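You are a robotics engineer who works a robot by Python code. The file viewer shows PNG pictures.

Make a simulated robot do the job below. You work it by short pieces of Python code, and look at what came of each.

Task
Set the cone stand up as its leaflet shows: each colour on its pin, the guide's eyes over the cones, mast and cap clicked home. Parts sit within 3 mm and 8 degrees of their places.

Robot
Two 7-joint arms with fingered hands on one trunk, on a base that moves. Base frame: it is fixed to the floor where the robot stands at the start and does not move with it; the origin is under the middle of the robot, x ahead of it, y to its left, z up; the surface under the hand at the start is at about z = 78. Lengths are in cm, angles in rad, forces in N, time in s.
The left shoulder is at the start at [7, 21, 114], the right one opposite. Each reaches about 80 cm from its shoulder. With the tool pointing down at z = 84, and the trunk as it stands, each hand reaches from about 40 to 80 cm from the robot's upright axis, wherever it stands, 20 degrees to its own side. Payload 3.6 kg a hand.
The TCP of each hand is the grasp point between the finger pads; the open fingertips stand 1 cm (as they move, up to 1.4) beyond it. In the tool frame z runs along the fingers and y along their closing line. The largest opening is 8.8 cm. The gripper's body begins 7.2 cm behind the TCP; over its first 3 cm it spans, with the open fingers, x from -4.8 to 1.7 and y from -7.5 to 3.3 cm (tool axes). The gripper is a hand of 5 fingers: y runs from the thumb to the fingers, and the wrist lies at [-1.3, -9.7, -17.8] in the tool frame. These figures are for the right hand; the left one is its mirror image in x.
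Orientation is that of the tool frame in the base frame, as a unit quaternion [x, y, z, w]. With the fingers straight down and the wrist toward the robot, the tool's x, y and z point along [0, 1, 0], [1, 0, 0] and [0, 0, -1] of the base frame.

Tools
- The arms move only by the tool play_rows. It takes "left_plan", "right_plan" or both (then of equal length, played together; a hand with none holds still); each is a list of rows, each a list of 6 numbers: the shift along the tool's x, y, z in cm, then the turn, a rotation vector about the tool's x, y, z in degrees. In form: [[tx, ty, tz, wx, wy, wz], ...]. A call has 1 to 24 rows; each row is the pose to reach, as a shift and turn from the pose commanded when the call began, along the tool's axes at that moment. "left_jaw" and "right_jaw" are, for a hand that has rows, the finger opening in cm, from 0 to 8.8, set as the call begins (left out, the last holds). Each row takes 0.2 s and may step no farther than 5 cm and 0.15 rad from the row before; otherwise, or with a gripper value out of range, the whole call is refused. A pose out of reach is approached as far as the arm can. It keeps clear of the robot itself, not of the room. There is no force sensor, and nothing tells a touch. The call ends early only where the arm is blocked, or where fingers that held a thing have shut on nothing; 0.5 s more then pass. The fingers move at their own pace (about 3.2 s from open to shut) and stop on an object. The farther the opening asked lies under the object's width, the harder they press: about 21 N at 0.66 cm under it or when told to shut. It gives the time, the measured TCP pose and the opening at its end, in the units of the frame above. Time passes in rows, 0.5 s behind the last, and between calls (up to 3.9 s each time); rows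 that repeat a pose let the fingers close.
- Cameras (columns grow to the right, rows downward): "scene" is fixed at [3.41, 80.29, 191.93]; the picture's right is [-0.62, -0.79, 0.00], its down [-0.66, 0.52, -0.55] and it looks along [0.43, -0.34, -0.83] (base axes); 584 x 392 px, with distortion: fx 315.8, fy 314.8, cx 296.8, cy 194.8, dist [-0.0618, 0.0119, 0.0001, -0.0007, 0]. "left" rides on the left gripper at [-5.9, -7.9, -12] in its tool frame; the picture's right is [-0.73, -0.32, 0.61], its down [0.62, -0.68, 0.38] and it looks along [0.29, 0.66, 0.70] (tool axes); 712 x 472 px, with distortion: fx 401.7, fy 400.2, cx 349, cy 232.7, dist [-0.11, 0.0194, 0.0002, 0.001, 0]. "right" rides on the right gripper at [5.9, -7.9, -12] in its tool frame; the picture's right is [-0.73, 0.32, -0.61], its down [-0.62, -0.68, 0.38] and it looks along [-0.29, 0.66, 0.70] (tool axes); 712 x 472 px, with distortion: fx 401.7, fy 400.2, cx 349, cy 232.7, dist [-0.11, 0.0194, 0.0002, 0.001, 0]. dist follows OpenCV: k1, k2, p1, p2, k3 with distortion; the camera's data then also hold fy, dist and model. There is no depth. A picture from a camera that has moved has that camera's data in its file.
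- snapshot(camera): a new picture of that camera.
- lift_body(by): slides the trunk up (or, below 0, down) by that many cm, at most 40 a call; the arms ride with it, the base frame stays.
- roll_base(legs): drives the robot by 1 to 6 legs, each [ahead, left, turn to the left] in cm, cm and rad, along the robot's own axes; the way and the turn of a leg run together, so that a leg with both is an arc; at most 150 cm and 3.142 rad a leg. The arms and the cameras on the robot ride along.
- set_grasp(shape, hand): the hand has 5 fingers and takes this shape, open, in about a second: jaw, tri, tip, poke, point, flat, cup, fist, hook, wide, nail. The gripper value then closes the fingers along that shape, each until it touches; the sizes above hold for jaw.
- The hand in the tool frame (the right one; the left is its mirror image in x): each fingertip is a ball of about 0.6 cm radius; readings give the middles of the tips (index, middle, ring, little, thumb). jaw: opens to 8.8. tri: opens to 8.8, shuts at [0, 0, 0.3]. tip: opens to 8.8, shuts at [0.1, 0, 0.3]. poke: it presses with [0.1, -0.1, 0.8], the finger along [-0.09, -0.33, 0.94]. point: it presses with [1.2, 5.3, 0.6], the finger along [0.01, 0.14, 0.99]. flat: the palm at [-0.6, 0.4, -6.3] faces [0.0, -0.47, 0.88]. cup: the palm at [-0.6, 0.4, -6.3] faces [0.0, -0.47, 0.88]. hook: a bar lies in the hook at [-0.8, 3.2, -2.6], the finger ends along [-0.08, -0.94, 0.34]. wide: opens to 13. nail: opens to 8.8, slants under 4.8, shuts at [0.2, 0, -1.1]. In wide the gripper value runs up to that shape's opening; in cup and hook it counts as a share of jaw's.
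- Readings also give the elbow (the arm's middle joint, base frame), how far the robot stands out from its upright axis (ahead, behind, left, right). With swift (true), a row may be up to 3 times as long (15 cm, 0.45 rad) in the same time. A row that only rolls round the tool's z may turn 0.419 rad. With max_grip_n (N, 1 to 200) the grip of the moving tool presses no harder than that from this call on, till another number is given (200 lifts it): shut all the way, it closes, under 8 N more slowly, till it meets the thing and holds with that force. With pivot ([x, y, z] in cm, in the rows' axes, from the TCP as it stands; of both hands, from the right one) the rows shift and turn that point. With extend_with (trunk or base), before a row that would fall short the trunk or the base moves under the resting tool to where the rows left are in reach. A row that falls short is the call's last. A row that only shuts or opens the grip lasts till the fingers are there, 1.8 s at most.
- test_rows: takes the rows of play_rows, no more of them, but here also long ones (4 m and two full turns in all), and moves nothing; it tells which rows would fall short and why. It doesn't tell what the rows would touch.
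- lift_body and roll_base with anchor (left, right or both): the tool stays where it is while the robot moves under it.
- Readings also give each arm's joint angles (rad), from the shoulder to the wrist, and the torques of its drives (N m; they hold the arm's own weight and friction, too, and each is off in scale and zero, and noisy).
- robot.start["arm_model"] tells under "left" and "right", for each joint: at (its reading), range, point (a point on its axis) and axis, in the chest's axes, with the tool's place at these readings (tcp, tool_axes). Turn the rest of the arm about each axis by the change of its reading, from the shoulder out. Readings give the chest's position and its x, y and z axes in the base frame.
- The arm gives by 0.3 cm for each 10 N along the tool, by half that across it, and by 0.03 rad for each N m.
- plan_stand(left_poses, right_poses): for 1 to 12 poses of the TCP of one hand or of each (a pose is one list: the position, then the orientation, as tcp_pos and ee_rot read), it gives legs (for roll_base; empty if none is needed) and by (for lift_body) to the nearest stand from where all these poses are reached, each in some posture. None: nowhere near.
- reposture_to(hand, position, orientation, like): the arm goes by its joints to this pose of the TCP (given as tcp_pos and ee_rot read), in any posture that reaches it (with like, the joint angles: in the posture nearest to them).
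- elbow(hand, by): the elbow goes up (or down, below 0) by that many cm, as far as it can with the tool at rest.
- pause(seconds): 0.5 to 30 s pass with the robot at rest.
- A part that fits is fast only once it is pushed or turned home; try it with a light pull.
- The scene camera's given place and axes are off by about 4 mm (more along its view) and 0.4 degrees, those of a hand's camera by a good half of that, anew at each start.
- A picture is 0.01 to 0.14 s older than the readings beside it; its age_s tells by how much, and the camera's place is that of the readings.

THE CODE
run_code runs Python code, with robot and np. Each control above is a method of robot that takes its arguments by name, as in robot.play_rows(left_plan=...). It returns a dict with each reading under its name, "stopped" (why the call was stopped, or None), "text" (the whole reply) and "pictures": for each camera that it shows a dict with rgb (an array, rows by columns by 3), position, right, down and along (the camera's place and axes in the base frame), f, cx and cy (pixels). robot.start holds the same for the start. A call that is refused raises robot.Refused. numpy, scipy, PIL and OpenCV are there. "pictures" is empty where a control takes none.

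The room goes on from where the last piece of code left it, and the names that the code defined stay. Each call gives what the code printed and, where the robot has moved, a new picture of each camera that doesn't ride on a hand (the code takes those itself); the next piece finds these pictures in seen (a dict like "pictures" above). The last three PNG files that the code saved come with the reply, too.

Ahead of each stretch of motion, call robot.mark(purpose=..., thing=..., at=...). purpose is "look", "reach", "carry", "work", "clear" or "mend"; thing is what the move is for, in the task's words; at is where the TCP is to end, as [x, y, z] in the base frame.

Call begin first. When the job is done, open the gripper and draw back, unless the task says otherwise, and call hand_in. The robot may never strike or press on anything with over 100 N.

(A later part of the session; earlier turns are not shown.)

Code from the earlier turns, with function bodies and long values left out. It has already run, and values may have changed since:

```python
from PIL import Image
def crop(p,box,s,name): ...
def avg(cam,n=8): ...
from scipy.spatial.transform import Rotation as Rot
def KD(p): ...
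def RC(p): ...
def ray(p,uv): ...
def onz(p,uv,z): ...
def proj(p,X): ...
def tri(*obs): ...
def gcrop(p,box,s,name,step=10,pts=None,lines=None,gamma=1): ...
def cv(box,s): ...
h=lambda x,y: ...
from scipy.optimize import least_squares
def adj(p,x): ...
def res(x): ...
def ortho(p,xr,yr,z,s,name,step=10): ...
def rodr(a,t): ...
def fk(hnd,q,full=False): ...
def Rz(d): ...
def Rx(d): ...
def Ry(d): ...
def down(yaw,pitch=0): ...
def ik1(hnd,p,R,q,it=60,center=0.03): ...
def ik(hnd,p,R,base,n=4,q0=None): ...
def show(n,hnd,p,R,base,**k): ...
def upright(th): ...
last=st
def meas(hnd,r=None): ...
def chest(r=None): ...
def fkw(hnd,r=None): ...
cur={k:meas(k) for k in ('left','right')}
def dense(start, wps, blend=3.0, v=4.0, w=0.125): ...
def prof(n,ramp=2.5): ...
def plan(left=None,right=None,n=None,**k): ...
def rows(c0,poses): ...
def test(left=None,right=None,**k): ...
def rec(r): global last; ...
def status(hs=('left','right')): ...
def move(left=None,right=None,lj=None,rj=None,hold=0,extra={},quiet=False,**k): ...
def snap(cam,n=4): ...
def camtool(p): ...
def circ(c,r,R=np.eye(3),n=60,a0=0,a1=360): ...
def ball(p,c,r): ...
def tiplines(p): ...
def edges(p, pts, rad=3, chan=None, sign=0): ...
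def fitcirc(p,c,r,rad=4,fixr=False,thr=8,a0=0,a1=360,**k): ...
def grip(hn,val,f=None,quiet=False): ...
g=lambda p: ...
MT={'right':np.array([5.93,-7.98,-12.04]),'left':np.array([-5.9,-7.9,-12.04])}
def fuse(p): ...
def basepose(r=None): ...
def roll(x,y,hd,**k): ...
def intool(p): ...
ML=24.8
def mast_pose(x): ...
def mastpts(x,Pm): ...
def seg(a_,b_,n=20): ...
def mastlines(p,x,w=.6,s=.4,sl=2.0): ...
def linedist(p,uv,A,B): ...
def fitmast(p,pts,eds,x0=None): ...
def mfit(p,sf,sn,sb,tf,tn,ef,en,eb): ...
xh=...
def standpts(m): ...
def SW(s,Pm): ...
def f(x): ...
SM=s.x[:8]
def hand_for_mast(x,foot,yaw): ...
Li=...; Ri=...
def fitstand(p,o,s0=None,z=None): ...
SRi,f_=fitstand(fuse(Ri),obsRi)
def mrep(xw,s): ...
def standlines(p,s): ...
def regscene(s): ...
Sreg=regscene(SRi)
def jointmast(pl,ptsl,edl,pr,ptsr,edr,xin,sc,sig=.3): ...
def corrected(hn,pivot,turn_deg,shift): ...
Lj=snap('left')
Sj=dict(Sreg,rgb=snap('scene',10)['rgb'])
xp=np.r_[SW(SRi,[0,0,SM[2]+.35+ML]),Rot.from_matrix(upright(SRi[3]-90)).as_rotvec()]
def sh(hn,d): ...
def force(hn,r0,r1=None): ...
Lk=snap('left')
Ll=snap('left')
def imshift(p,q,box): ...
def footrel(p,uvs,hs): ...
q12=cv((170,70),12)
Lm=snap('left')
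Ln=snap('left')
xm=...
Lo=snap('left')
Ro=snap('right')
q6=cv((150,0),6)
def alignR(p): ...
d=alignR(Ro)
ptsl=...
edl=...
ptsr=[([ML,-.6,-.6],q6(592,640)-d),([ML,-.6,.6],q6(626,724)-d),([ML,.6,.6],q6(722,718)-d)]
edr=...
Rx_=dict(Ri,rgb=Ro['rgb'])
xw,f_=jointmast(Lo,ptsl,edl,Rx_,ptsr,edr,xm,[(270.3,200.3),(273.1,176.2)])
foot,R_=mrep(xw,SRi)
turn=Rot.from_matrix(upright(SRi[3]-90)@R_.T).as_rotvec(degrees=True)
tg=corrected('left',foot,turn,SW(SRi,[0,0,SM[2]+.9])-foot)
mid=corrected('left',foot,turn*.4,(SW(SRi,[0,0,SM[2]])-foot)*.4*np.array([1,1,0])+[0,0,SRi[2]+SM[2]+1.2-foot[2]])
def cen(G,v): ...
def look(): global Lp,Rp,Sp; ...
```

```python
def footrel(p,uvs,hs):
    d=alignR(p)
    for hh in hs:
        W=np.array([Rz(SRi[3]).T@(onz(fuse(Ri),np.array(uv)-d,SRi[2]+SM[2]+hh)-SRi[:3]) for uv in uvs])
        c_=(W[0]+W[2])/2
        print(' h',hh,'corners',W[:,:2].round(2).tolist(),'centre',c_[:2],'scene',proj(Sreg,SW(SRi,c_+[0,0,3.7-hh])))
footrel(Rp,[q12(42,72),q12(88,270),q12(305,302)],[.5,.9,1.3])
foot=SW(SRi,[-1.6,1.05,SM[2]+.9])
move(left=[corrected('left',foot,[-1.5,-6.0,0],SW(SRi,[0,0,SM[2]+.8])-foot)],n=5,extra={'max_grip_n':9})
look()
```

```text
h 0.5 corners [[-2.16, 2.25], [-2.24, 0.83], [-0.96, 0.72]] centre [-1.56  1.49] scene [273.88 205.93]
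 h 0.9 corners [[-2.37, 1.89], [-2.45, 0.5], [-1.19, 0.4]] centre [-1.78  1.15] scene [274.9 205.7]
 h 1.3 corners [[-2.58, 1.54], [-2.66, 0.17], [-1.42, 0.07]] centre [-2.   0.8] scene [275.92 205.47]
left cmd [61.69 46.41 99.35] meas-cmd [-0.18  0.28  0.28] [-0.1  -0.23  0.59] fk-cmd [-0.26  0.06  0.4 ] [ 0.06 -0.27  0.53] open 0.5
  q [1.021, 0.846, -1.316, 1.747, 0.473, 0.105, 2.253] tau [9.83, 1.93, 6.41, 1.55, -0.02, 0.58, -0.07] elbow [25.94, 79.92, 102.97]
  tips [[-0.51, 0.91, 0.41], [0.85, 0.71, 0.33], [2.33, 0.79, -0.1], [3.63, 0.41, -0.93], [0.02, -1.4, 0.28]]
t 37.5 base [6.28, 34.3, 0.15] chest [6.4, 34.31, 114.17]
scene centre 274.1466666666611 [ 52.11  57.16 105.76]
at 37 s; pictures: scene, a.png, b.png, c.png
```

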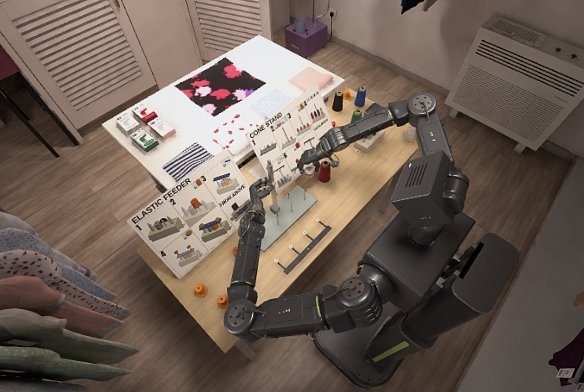

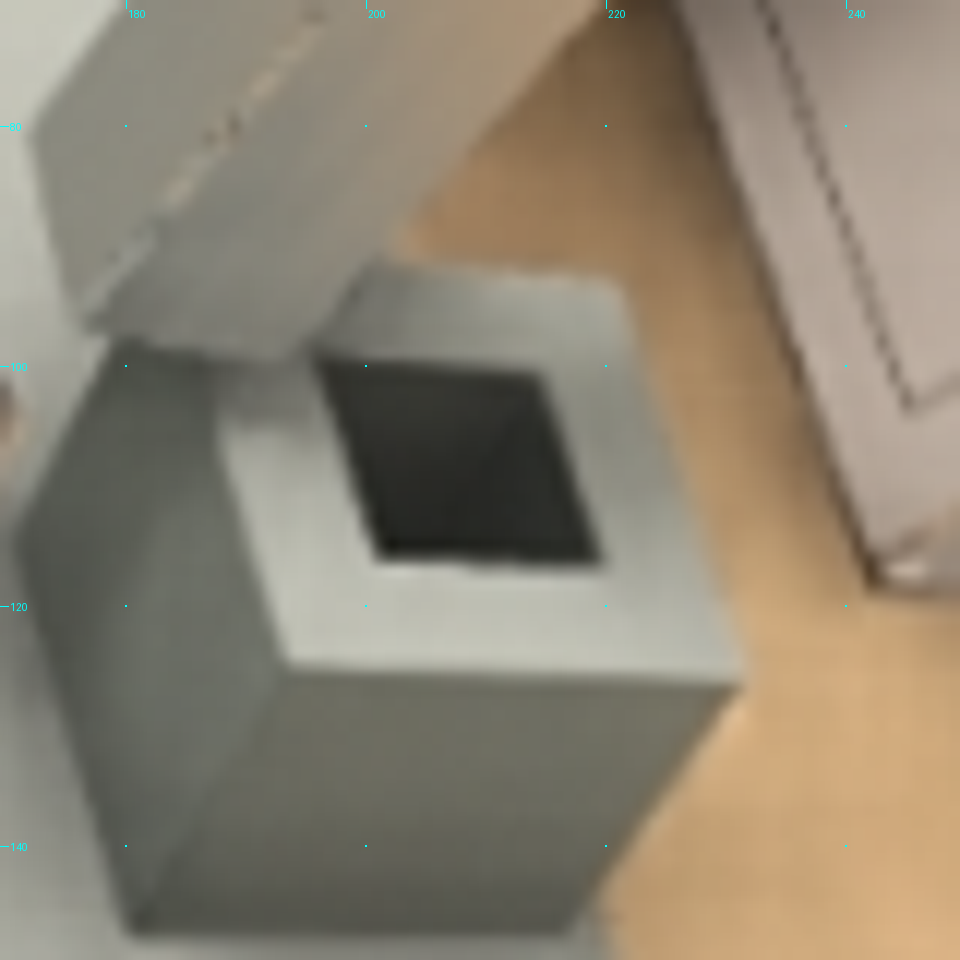

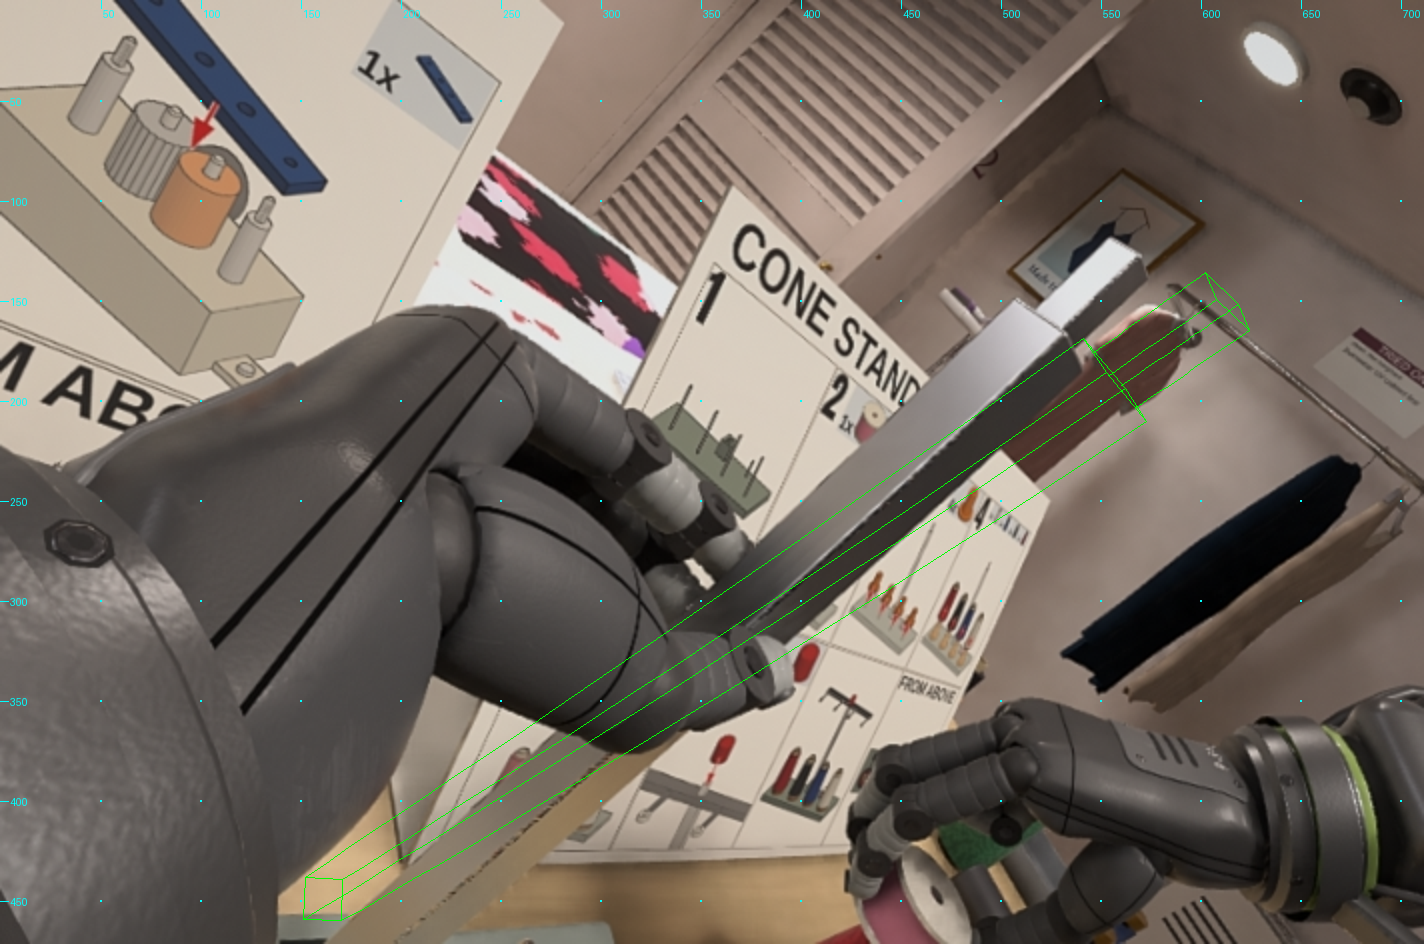

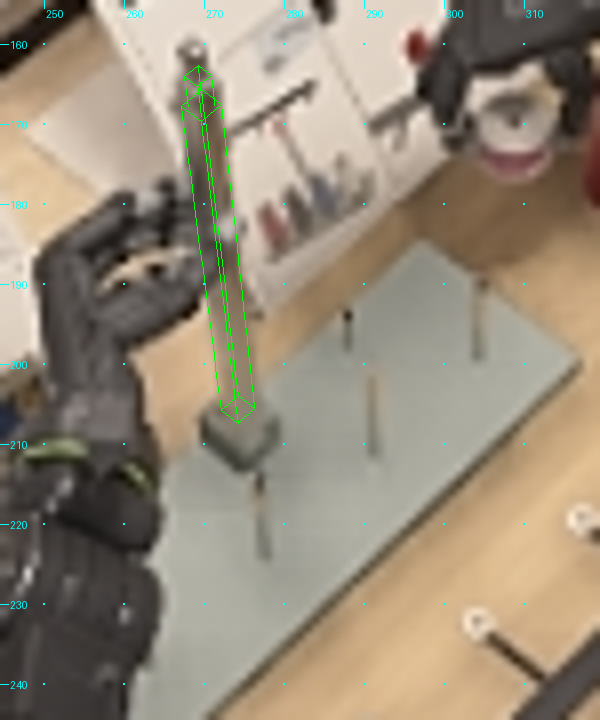

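```python
footrel(Rp,[q12(28,130),q12(76,328),q12(293,363)],[0,.4,.8,1.2])
d=alignR(Rp)
ptsl=[([0,.6,-.6],h(1015,298)),([0,-.6,-.6],h(1063,335)),([0,-.6,.6],h(1083,368))]
edl=[((1,-1),h(557,738)),((1,-1),h(757,540)),((1,-1),h(352,908)),((-1,-1),h(757,622)),((-1,-1),h(600,757)),((-1,-1),h(393,940)),((-1,1),h(640,755)),((-1,1),h(995,450)),((-1,1),h(456,922))]
ptsr=[([ML,-.6,-.6],q12(28,130)-d),([ML,-.6,.6],q12(76,328)-d),([ML,.6,.6],q12(293,363)-d)]
edr=[((-1,-1),q12(118,3)-d),((-1,1),q12(322,10)-d),((1,1),q12(598,3)-d)]
xw,f_=jointmast(Lp,ptsl,edl,dict(Ri,rgb=Rp['rgb']),ptsr,edr,xh,[(274.15,201)]); print(f_.round(1),xw[6:9],xw[12]); foot,R_=mrep(xw,SRi)
```

```text
h 0 corners [[-2.09, 2.24], [-2.15, 0.81], [-0.86, 0.67]] centre [-1.47  1.46] scene [273.78 205.75]
 h 0.4 corners [[-2.29, 1.89], [-2.35, 0.49], [-1.09, 0.35]] centre [-1.69  1.12] scene [274.78 205.53]
 h 0.8 corners [[-2.5, 1.54], [-2.56, 0.16], [-1.32, 0.03]] centre [-1.91  0.79] scene [275.78 205.31]
 h 1.2 corners [[-2.71, 1.19], [-2.77, -0.16], [-1.55, -0.29]] centre [-2.13  0.45] scene [276.78 205.09]
[-0.2 -0.2  1.1 -0.3 -0.4  0.9 -4.2 -0.2  0.4 -1.   0.4 -0.5  3.5  0.3
  0.4  0.1  0.4  0.3 -0.  -1.1 -0.9  0.7  0.8 -0.8  0.3  0.   0.6  0.2
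  0.1  0.1 -0.4  1.  -0.2] [0.   0.19 0.05] 1.0741409543221623
foot [59.51 47.46 82.9 ] rel mouth [-1.73  1.1   0.43] turn needed [-3.52 -6.99 -0.77]
at 37 s; pictures: none, as the robot has not moved
```

```python
MW=.64
def fitin(p,sf,sn,sb,ef,en,eb,cvt=h):
    P_=intool(p); tips=np.array(p['r']['left_fingertips'])
    pts=[([0,MW,-MW],cvt(*sf)),([0,-MW,-MW],cvt(*sn)),([0,-MW,MW],cvt(*sb))]
    eds=[((1,-1),cvt(*u)) for u in ef]+[((-1,-1),cvt(*u)) for u in en]+[((-1,1),cvt(*u)) for u in eb]
    def f(x):
        r=[]
        for Pm,uv in pts: r+=list(proj(P_,mastpts(x,[Pm]))-uv)
        for (sy,sz),uv in eds: A,B=mastpts(x,[[0,MW*sy,MW*sz],[ML,MW*sy,MW*sz]]); r.append(linedist(P_,uv,A,B))
        c=mastpts(x,[[7.9,0,0]])[0]; r+=[(c[1]+.1)/.1,(c[2]-.6)/.2]
        return np.array(r)
    x=least_squares(f,np.array([-8.2,0,.5,0,0,0.]),loss='soft_l1').x
    ft=mastpts(x,[[ML,0,0]])[0]; out=[]
    for t,R in (meas('left',p['r']),fkw('left',p['r'])): out.append(t+R@ft)
    out.append(p['position']+R@(ft-MT['left']))
    print(x[:3],np.degrees(x[3:]),'foot',np.mean(out,0),[round(o[2],2) for o in out]); return x
c3=cv((250,90),3)
fitin(Li,(993,292),(1040,326),(1060,362),[(738,553),(560,746),(383,912)],[(752,618),(603,765),(415,940)],[(776,643),(910,514)])
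fitin(Lj,(745,170),(820,218),(847,272),[(363,552),(75,830)],[(370,668),(160,872)],[(420,692),(660,470)],c3)
fitin(Lk,(817,160),(893,218),(922,273),[(388,538),(70,825)],[(385,655),(145,858)],[(432,683),(678,486)],c3)
fitin(Ll,(1016,274),(1064,307),(1084,343),[(738,548),(563,738),(368,922)],[(760,612),(612,755),(412,940)],[(790,634),(935,499)])
fitin(Lo,(1083,336),(1125,385),(1147,422),[(537,734),(304,881)],[(763,634),(577,753),(304,905)],[(600,763),(342,912)])
fitin(Lp,(1015,298),(1063,335),(1083,368),[(557,738),(757,540),(352,908)],[(757,622),(600,757),(393,940)],[(640,755),(995,450),(456,922)]);
```

```text
[-7.65  1.24  0.46] [-0.71 -0.18 -8.46] foot [61.68 45.84 84.1 ] [np.float64(84.17), np.float64(84.14), np.float64(84.0)]
[-7.73  1.29  0.63] [-1.59  2.84 -9.77] foot [61.   46.9  82.82] [np.float64(82.83), np.float64(82.87), np.float64(82.77)]
[-8.29  0.44  0.29] [ 0.41 -0.88 -2.95] foot [63.09 45.95 82.71] [np.float64(82.68), np.float64(82.77), np.float64(82.69)]
[-8.14  1.1   0.31] [ 0.36 -0.46 -7.81] foot [61.29 46.   83.39] [np.float64(83.29), np.float64(83.57), np.float64(83.3)]
[-7.96 -1.04 -0.1 ] [-2.78 -6.7   7.64] foot [66.08 45.08 83.58] [np.float64(83.62), np.float64(83.66), np.float64(83.46)]
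[-7.86  0.86  0.52] [-3.    0.41 -5.71] foot [60.06 46.57 82.79] [np.float64(82.79), np.float64(82.92), np.float64(82.66)]
at 37 s; pictures: none, as the robot has not moved
```

```python
move(left=[sh('left',[-.1,0,.55])],n=3)
look()
```

```text
left cmd [61.59 46.41 99.9 ] meas-cmd [-0.02  0.09  0.2 ] [-0.09 -0.34  0.47] fk-cmd [-0.2  -0.01  0.37] [ 0.12 -0.35  0.58] open 0.5
  q [1.031, 0.85, -1.316, 1.758, 0.476, 0.094, 2.257] tau [10.22, 2.76, 6.54, 1.89, 0.16, 0.45, -0.08] elbow [25.59, 80.06, 103.22]
  tips [[-0.51, 0.91, 0.41], [0.85, 0.71, 0.33], [2.33, 0.79, -0.1], [3.63, 0.41, -0.93], [0.02, -1.4, 0.28]]
t 38.4 base [6.28, 34.3, 0.15] chest [6.39, 34.3, 114.17]
scene centre 274.3566666666609 [ 52.14  57.29 106.37]
at 38 s; pictures: scene, a.png, b.png, c.png
```

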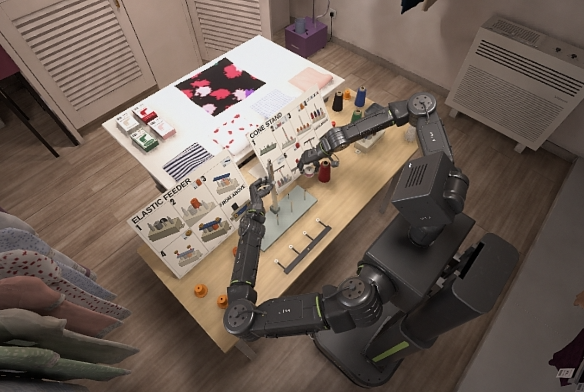

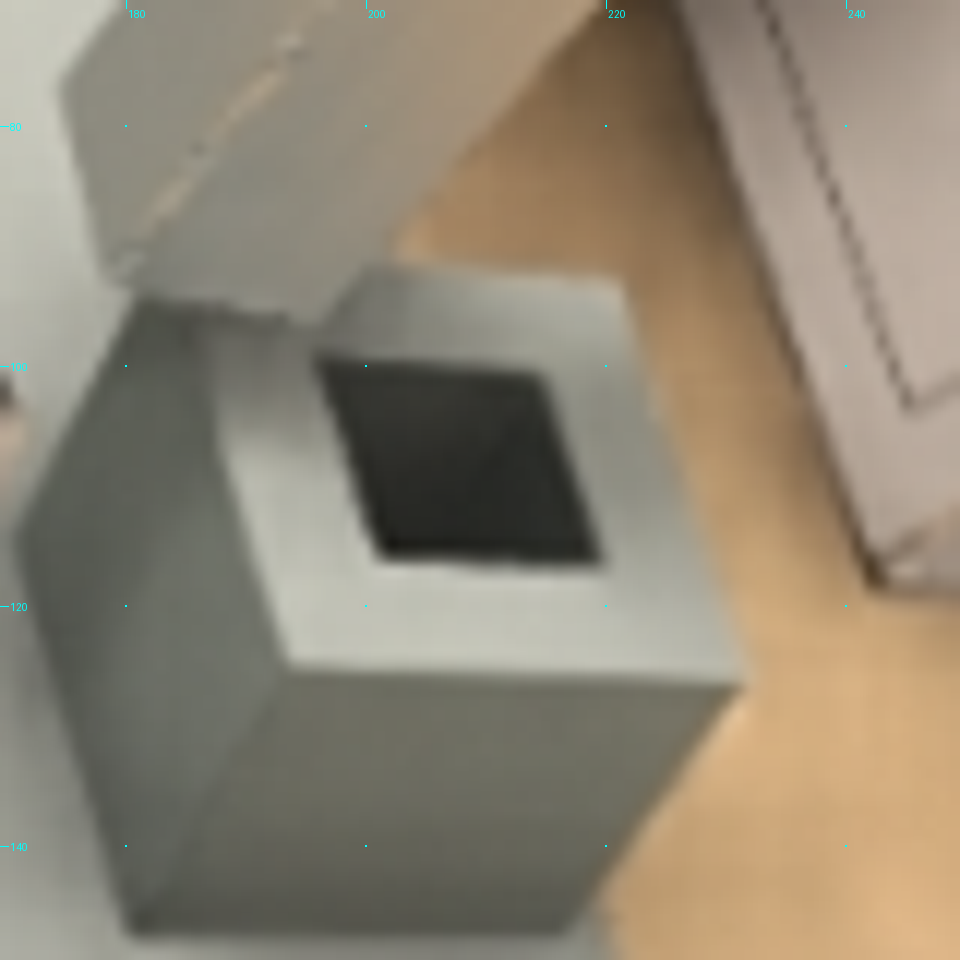

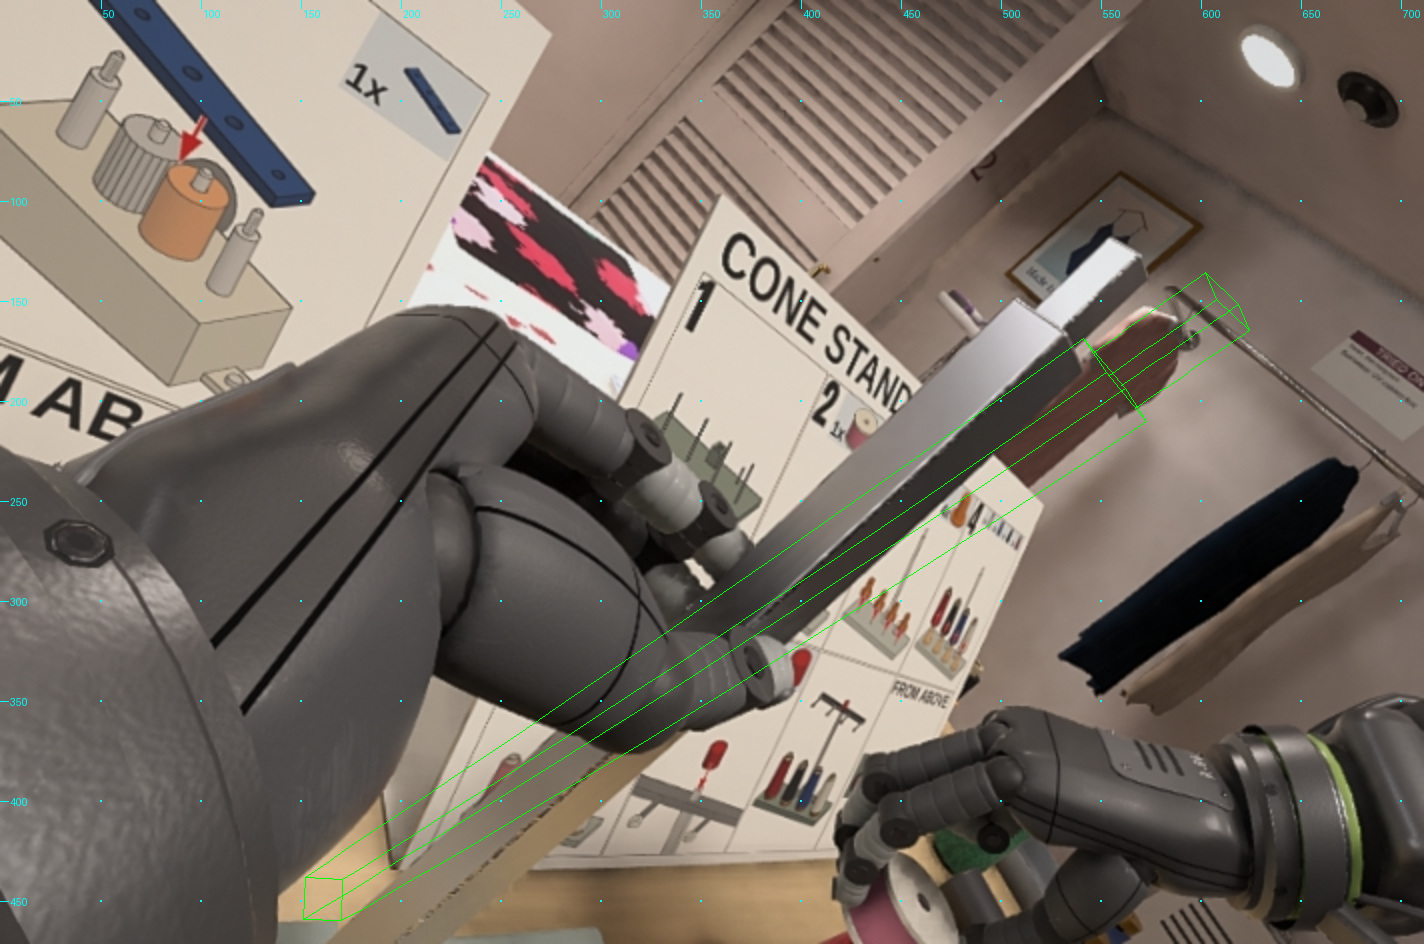

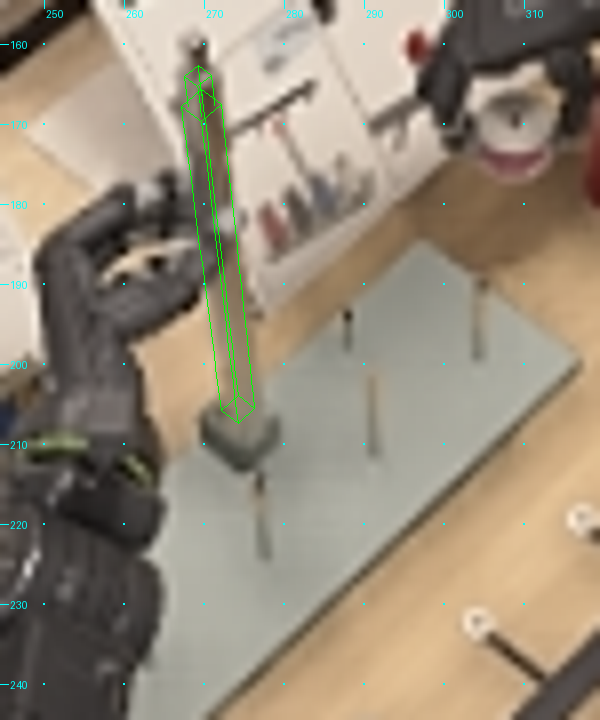

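```python
footrel(Rp,[q12(58,88),q12(104,288),q12(320,325)],[.7,.9])
robot.mark(purpose='carry',thing='mast',at=[61.4,46.5,96.2])
foot=SW(SRi,[-1.78,1.05,SM[2]+.85])
move(left=[corrected('left',foot,[-3.0,-6.8,-1.0],SW(SRi,[0,0,SM[2]+.55])-foot)],n=6)
look(); rm=last
```

```text
h 0.7 corners [[-2.2, 1.96], [-2.28, 0.54], [-1.03, 0.4]] centre [-1.61  1.18] scene [274.53 205.5 ]
 h 0.9 corners [[-2.3, 1.78], [-2.38, 0.37], [-1.14, 0.23]] centre [-1.72  1.01] scene [275.04 205.39]
left cmd [61.5  46.52 99.76] meas-cmd [-0.03  0.23  0.25] [-0.08 -0.08  0.27] fk-cmd [-0.27  0.02  0.42] [ 0.07 -0.14  0.25] open 0.5
  q [0.918, 0.81, -1.215, 1.696, 0.449, 0.229, 2.166] tau [9.95, 2.32, 6.3, 1.96, 0.14, 0.56, -0.08] elbow [25.42, 79.09, 100.82]
  tips [[-0.51, 0.91, 0.41], [0.85, 0.71, 0.33], [2.33, 0.79, -0.1], [3.63, 0.41, -0.93], [0.02, -1.4, 0.28]]
t 39.8 base [6.28, 34.3, 0.15] chest [6.4, 34.3, 114.17]
scene centre 273.7733333333281 [ 51.37  57.91 104.69]
at 40 s; pictures: scene, a.png, b.png, c.png
```

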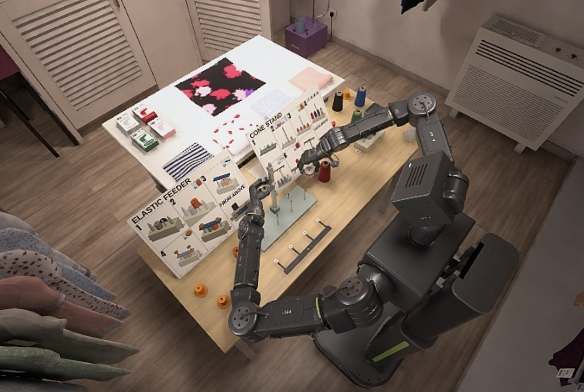

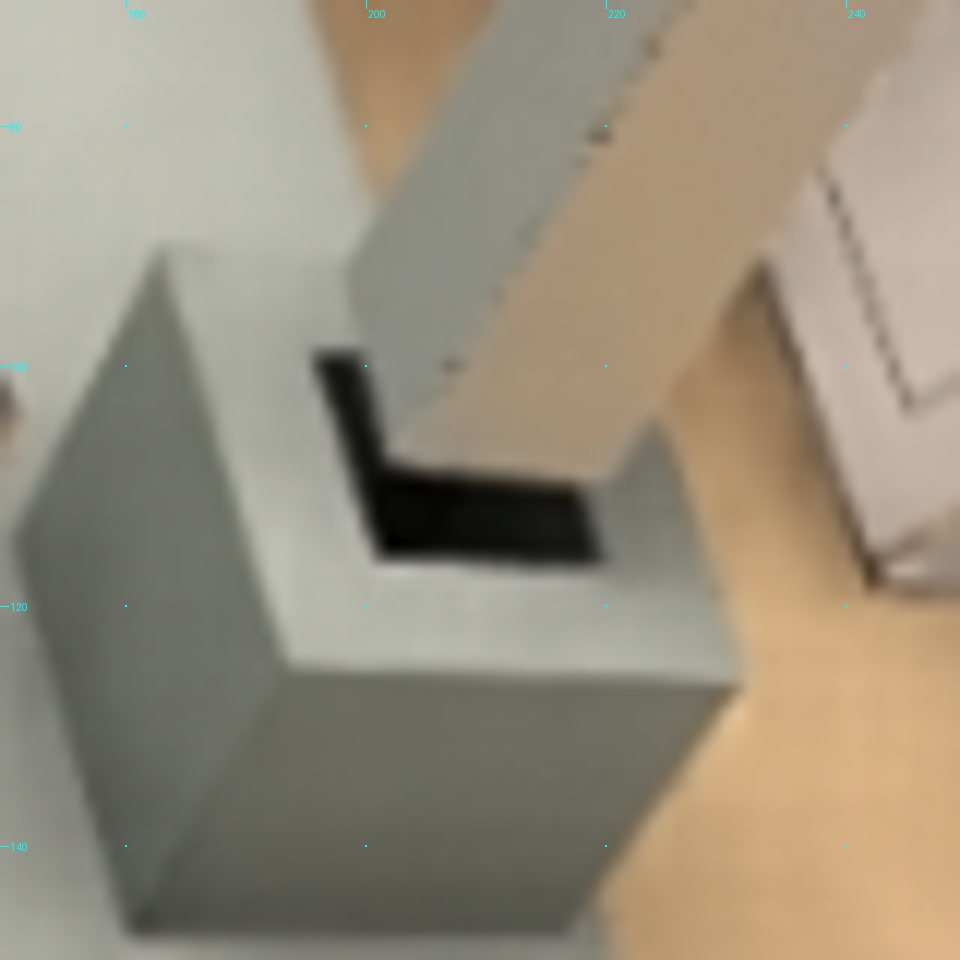

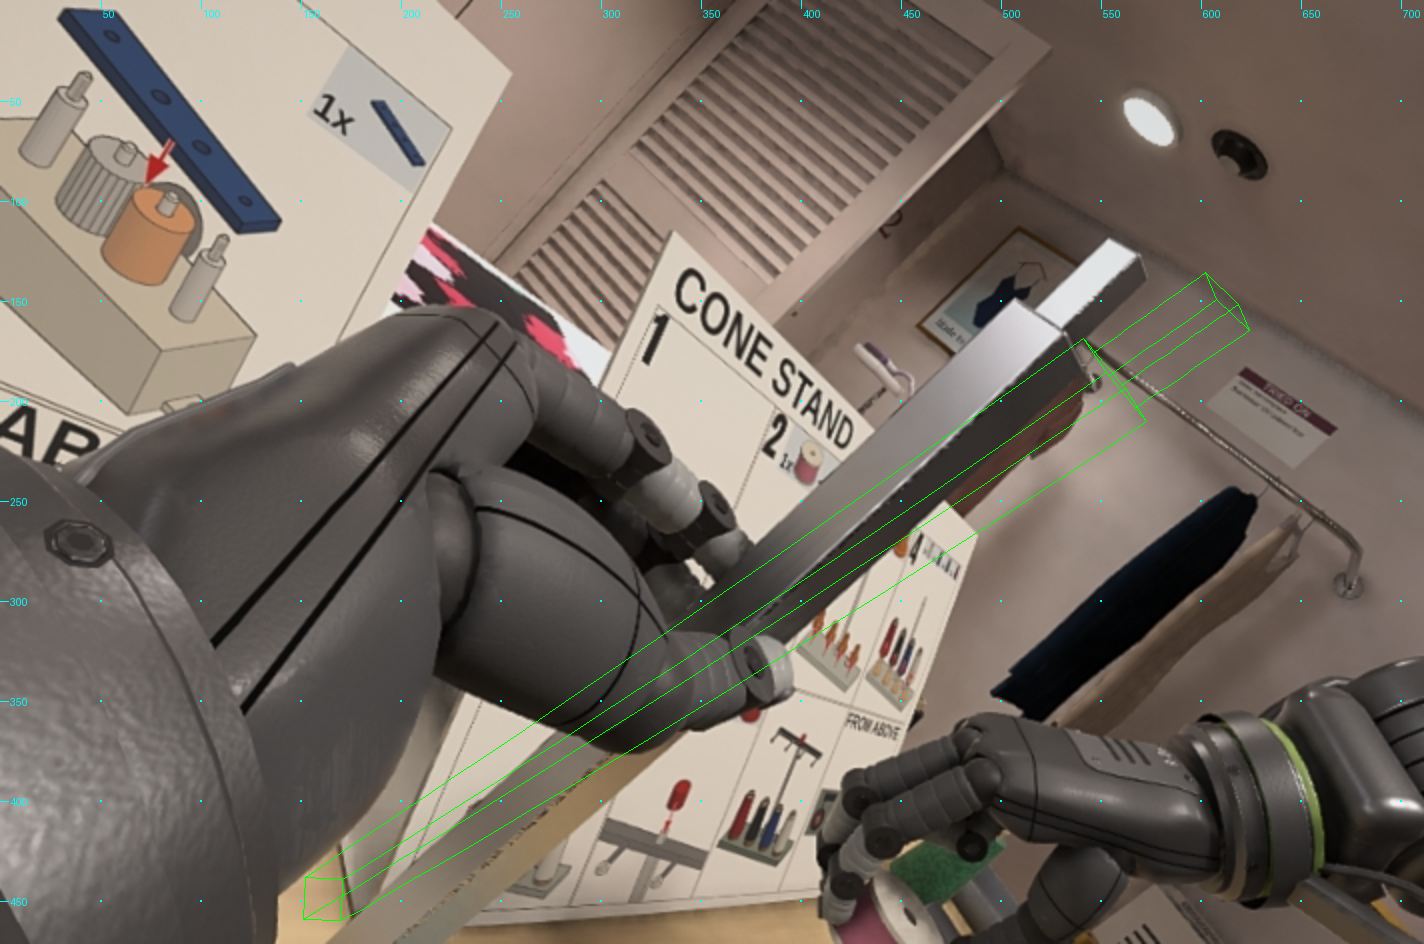

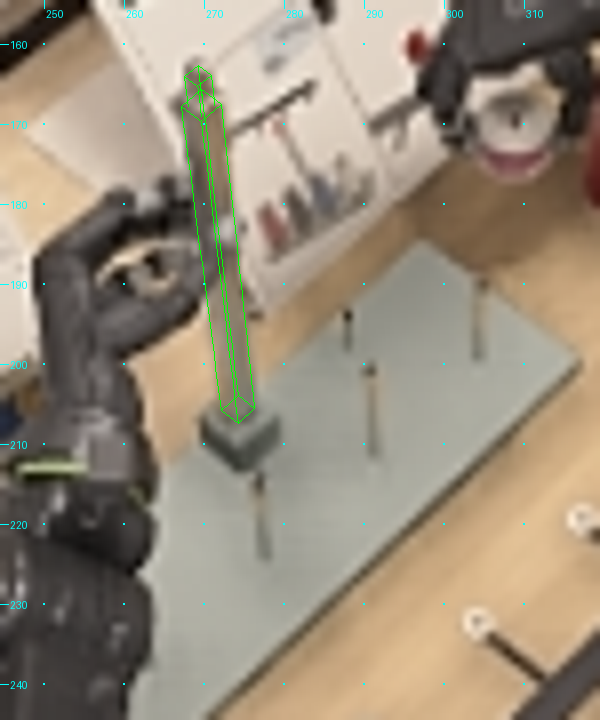

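```python
footrel(Rp,[q12(343,280),q12(388,464),q12(604,482)],[.3,.45,.6,.75])
print(np.array([Rz(SRi[3]).T@(onz(fuse(Ri),np.array(q12(*uv))-alignR(Rp),SRi[2]+SM[2])-SRi[:3]) for uv in [(311,350),(377,563),(606,568)]]))
fitin(Lp,(1015,298),(1063,335),(1083,368),[(557,738),(757,540),(352,908)],[(757,622),(600,757),(393,940)],[(640,755),(995,450),(456,922)]);
```

```text
h 0.3 corners [[-0.55, 1.07], [-0.64, -0.26], [0.74, -0.3]] centre [0.09 0.39] scene [272.87 201.76]
 h 0.45 corners [[-0.64, 0.95], [-0.73, -0.38], [0.64, -0.41]] centre [0.   0.27] scene [273.26 201.7 ]
 h 0.6 corners [[-0.73, 0.82], [-0.81, -0.49], [0.55, -0.53]] centre [-0.09  0.15] scene [273.64 201.65]
 h 0.75 corners [[-0.82, 0.7], [-0.9, -0.61], [0.45, -0.64]] centre [-0.19  0.03] scene [274.02 201.59]
[[-0.73  0.77  2.89]
 [-0.73 -0.75  2.89]
 [ 0.76 -0.71  2.89]]
[-7.86  0.86  0.52] [-3.    0.41 -5.71] foot [61.83 45.84 83.23] [np.float64(83.14), np.float64(83.3), np.float64(83.25)]
at 40 s; pictures: none, as the robot has not moved
```

```python
foot=SW(SRi,[-.1,.13,SM[2]+.62])
move(left=[corrected('left',foot,[0,0,2.0],SW(SRi,[0,0.01,SM[2]+.35])-foot),corrected('left',foot,[0,0,2.0],SW(SRi,[0,0.01,SM[2]-.35])-foot)],n=6,blend=0)
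print('force',force('left',rm)); look()
```

```text
left cmd [61.62 46.43 98.79] meas-cmd [-0.04  0.17  0.65] [-0.16 -0.    0.5 ] fk-cmd [-0.38 -0.02  0.6 ] [-0.22 -0.06  0.42] open 0.58
  q [0.845, 0.789, -1.143, 1.705, 0.456, 0.188, 2.114] tau [7.46, 3.1, 3.89, 1.16, -0.2, -0.06, -0.19] elbow [24.83, 78.66, 99.79]
  tips [[-0.49, 0.79, 0.39], [0.99, 0.71, 0.33], [2.33, 0.79, -0.1], [3.63, 0.41, -0.93], [0.02, -1.4, 0.28]]
t 41.2 base [6.28, 34.3, 0.15] chest [6.22, 34.23, 114.05]
force [-1.79  0.54 -4.87]
scene centre 273.4566666666617 [ 51.15  57.37 103.85]
at 41 s; pictures: scene, a.png, b.png, c.png
```

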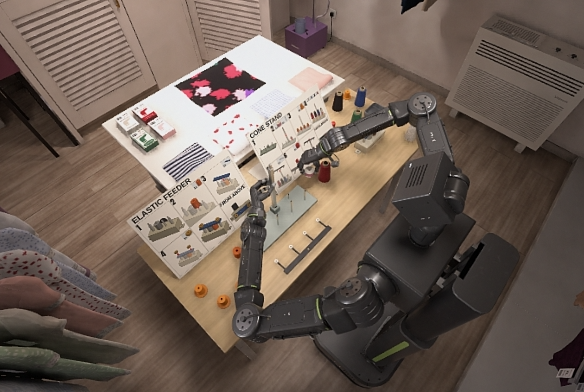

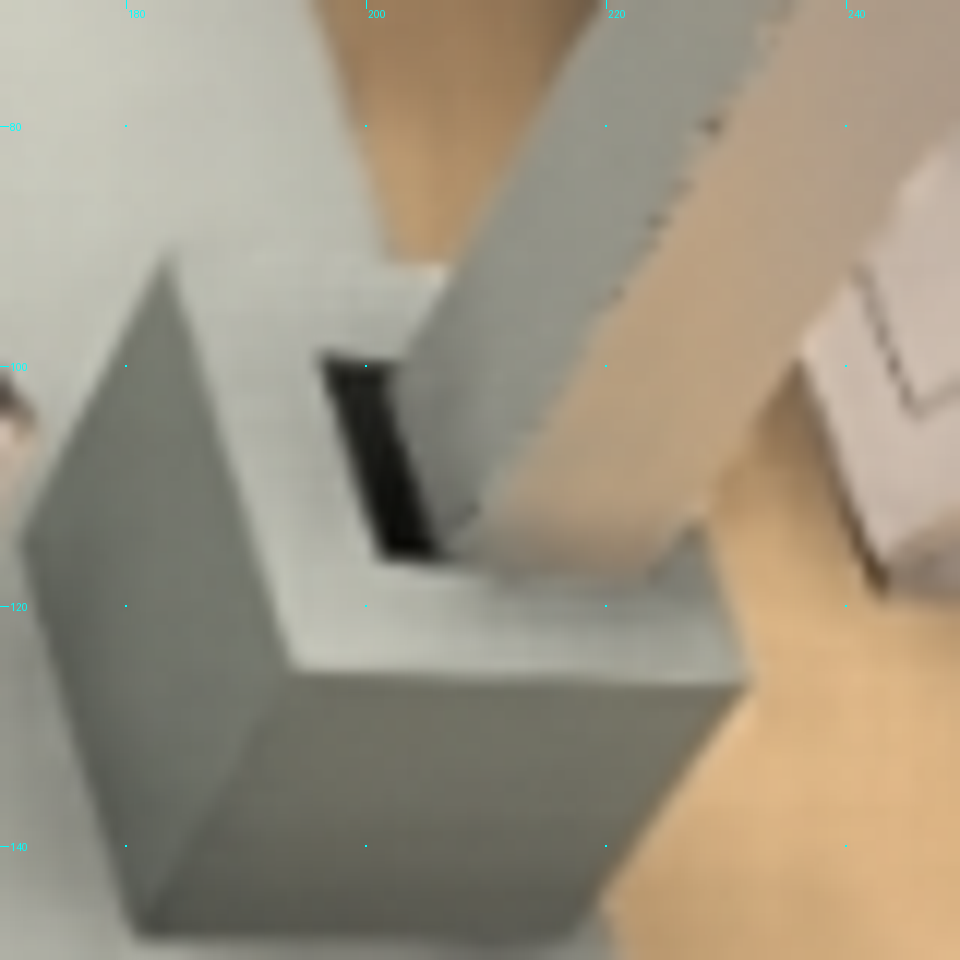

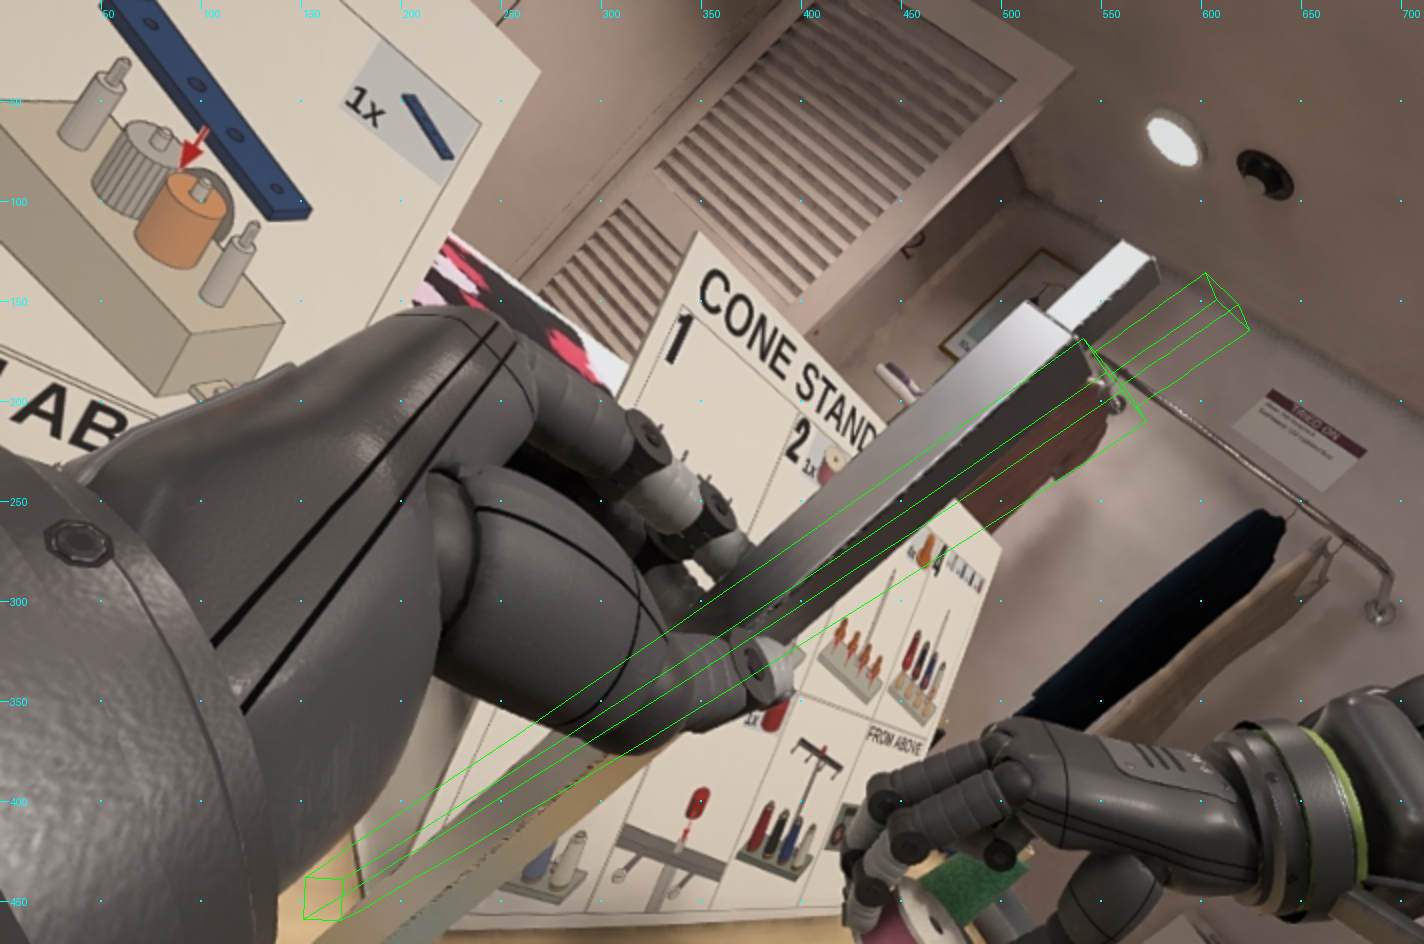

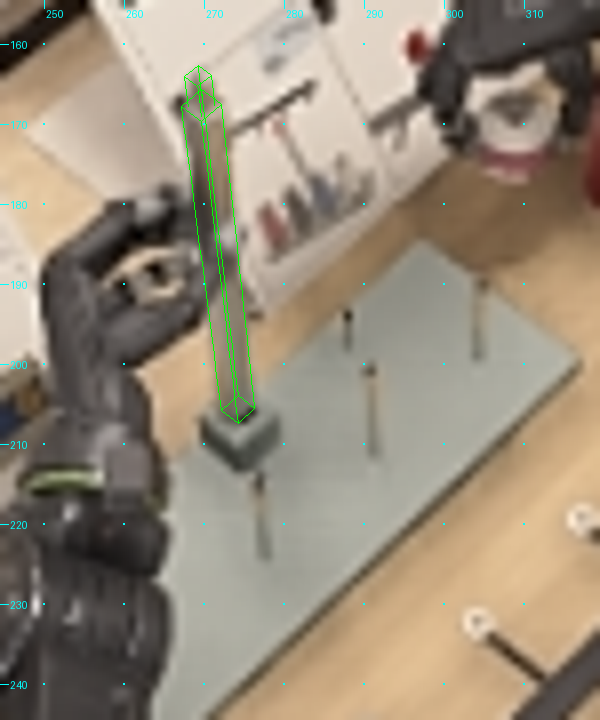

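```python
footrel(Rp,[q12(388,385),q12(440,558),q12(645,580)],[0,.05])
status(['right'])
gcrop(Rp,(190,190,450,450),4,'a.png',20)
a_=Rp['rgb'][90:130,190:235].astype(float); a_=np.clip((a_-80)*2.5,0,255).astype(np.uint8); Image.fromarray(a_).resize((900,800),Image.BICUBIC).save('b.png')
```

```text
h 0 corners [[-0.35, 0.57], [-0.37, -0.68], [0.94, -0.76]] centre [ 0.29 -0.1 ] scene [273.38 200.71]
 h 0.05 corners [[-0.38, 0.53], [-0.4, -0.71], [0.9, -0.8]] centre [ 0.26 -0.13] scene [273.51 200.7 ]
right cmd [60.5 29.5 92.5] meas-cmd [0.05 0.1  0.21] [ 0.13 -0.3   0.16] fk-cmd [-0.25 -0.27  0.11] [ 0.29 -0.15  0.09] open 2.97
  q [1.902, 0.826, -2.114, 1.913, 1.358, -0.623, 0.531] tau [10.94, -2.29, 6.17, -1.44, -0.07, 0.42, 0.01] elbow [40.72, -2.6, 120.0]
  tips [[0.67, 1.9, 0.31], [-0.76, 1.96, 0.33], [-2.04, -0.43, -5.56], [-3.01, -0.44, -5.96], [0.06, -2.52, 0.23]]
t 41.2 base [6.28, 34.3, 0.15] chest [6.22, 34.23, 114.05]
at 41 s; pictures: a.png, b.png
```

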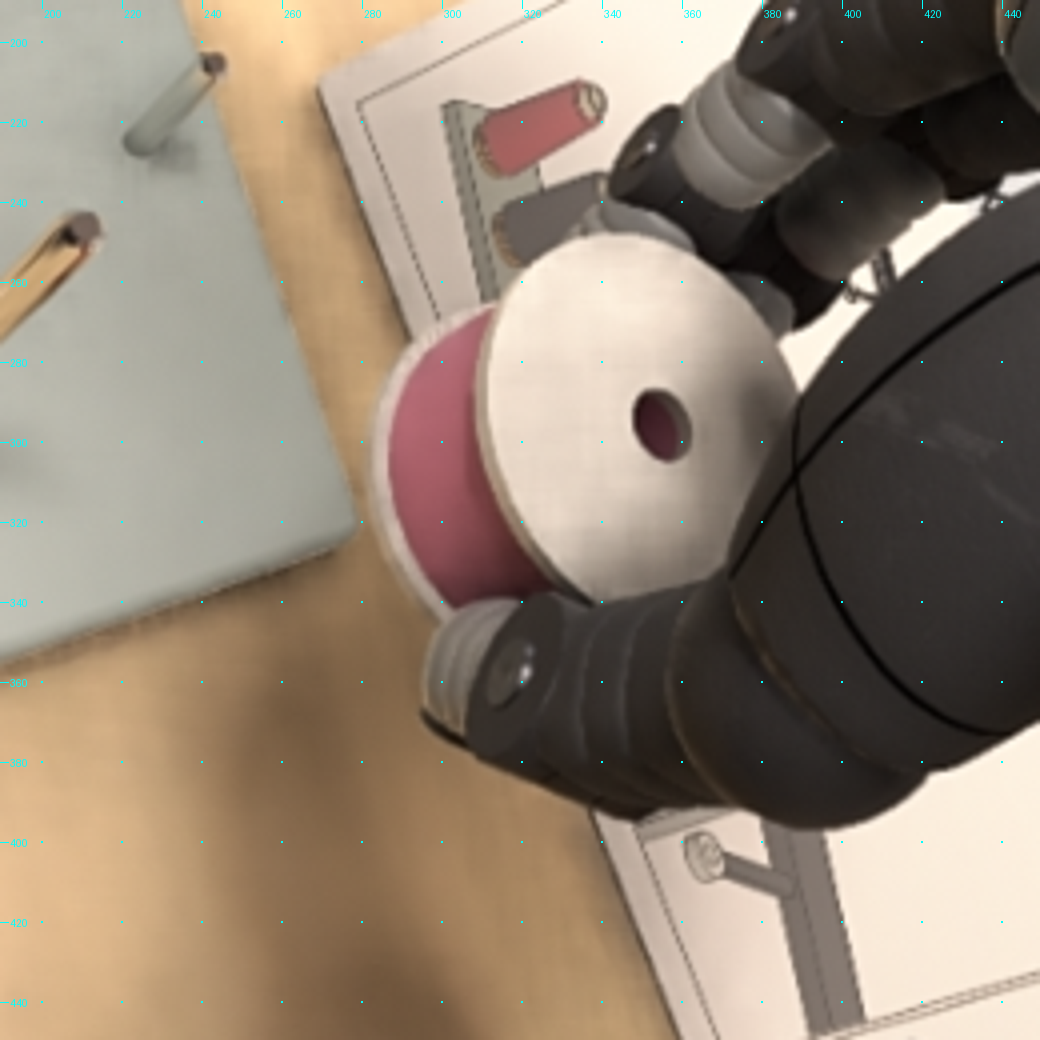

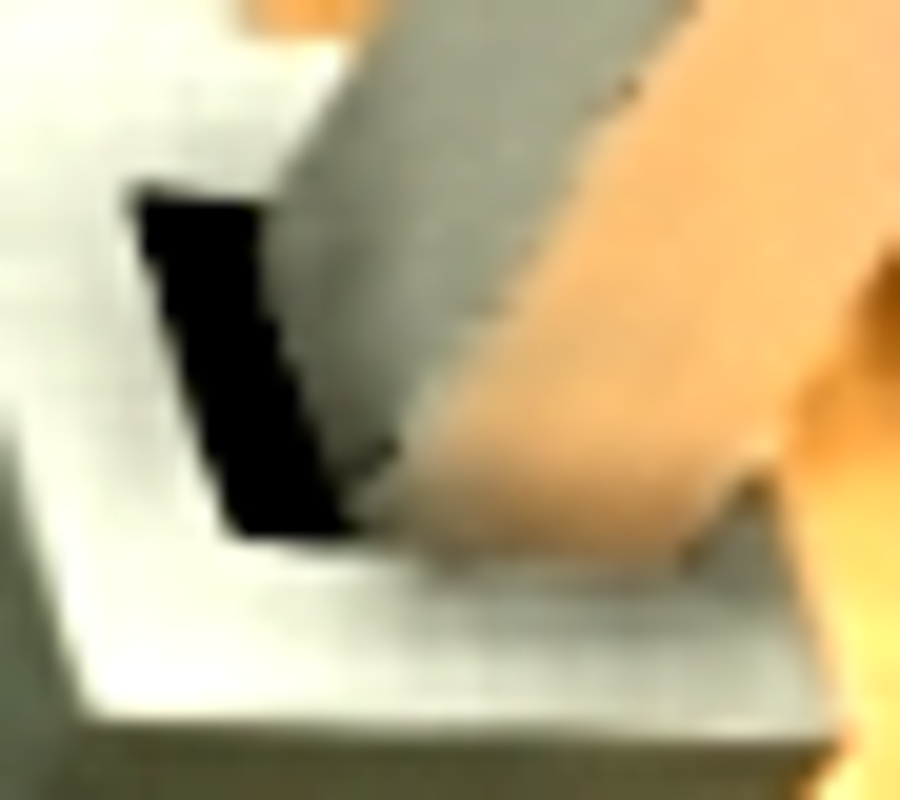

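```python
foot=SW(SRi,[.29,-.1,SM[2]])
move(left=[corrected('left',foot,[0,0,1.0],Rz(SRi[3])@[-.2,.12,.33])],n=4)
print('force',force('left',rm)); look()
```

```text
left cmd [61.4  46.51 99.12] meas-cmd [-0.07  0.18  0.18] [-0.22  0.11  0.42] fk-cmd [-0.19 -0.26  0.39] [-0.17  0.03  0.32] open 0.59
  q [0.813, 0.789, -1.107, 1.728, 0.459, 0.159, 2.093] tau [8.98, 3.28, 5.79, 2.46, 0.03, 0.39, -0.07] elbow [24.33, 78.45, 98.93]
  tips [[-0.49, 0.79, 0.39], [0.99, 0.71, 0.33], [2.33, 0.79, -0.1], [3.63, 0.41, -0.93], [0.02, -1.4, 0.28]]
t 42.5 base [6.28, 34.3, 0.15] chest [6.42, 34.07, 114.18]
force [-1.38  0.51 -1.18]
scene centre 273.4666666666617 [ 50.9   57.28 103.83]
at 42 s; pictures: scene, a.png, b.png, c.png
```

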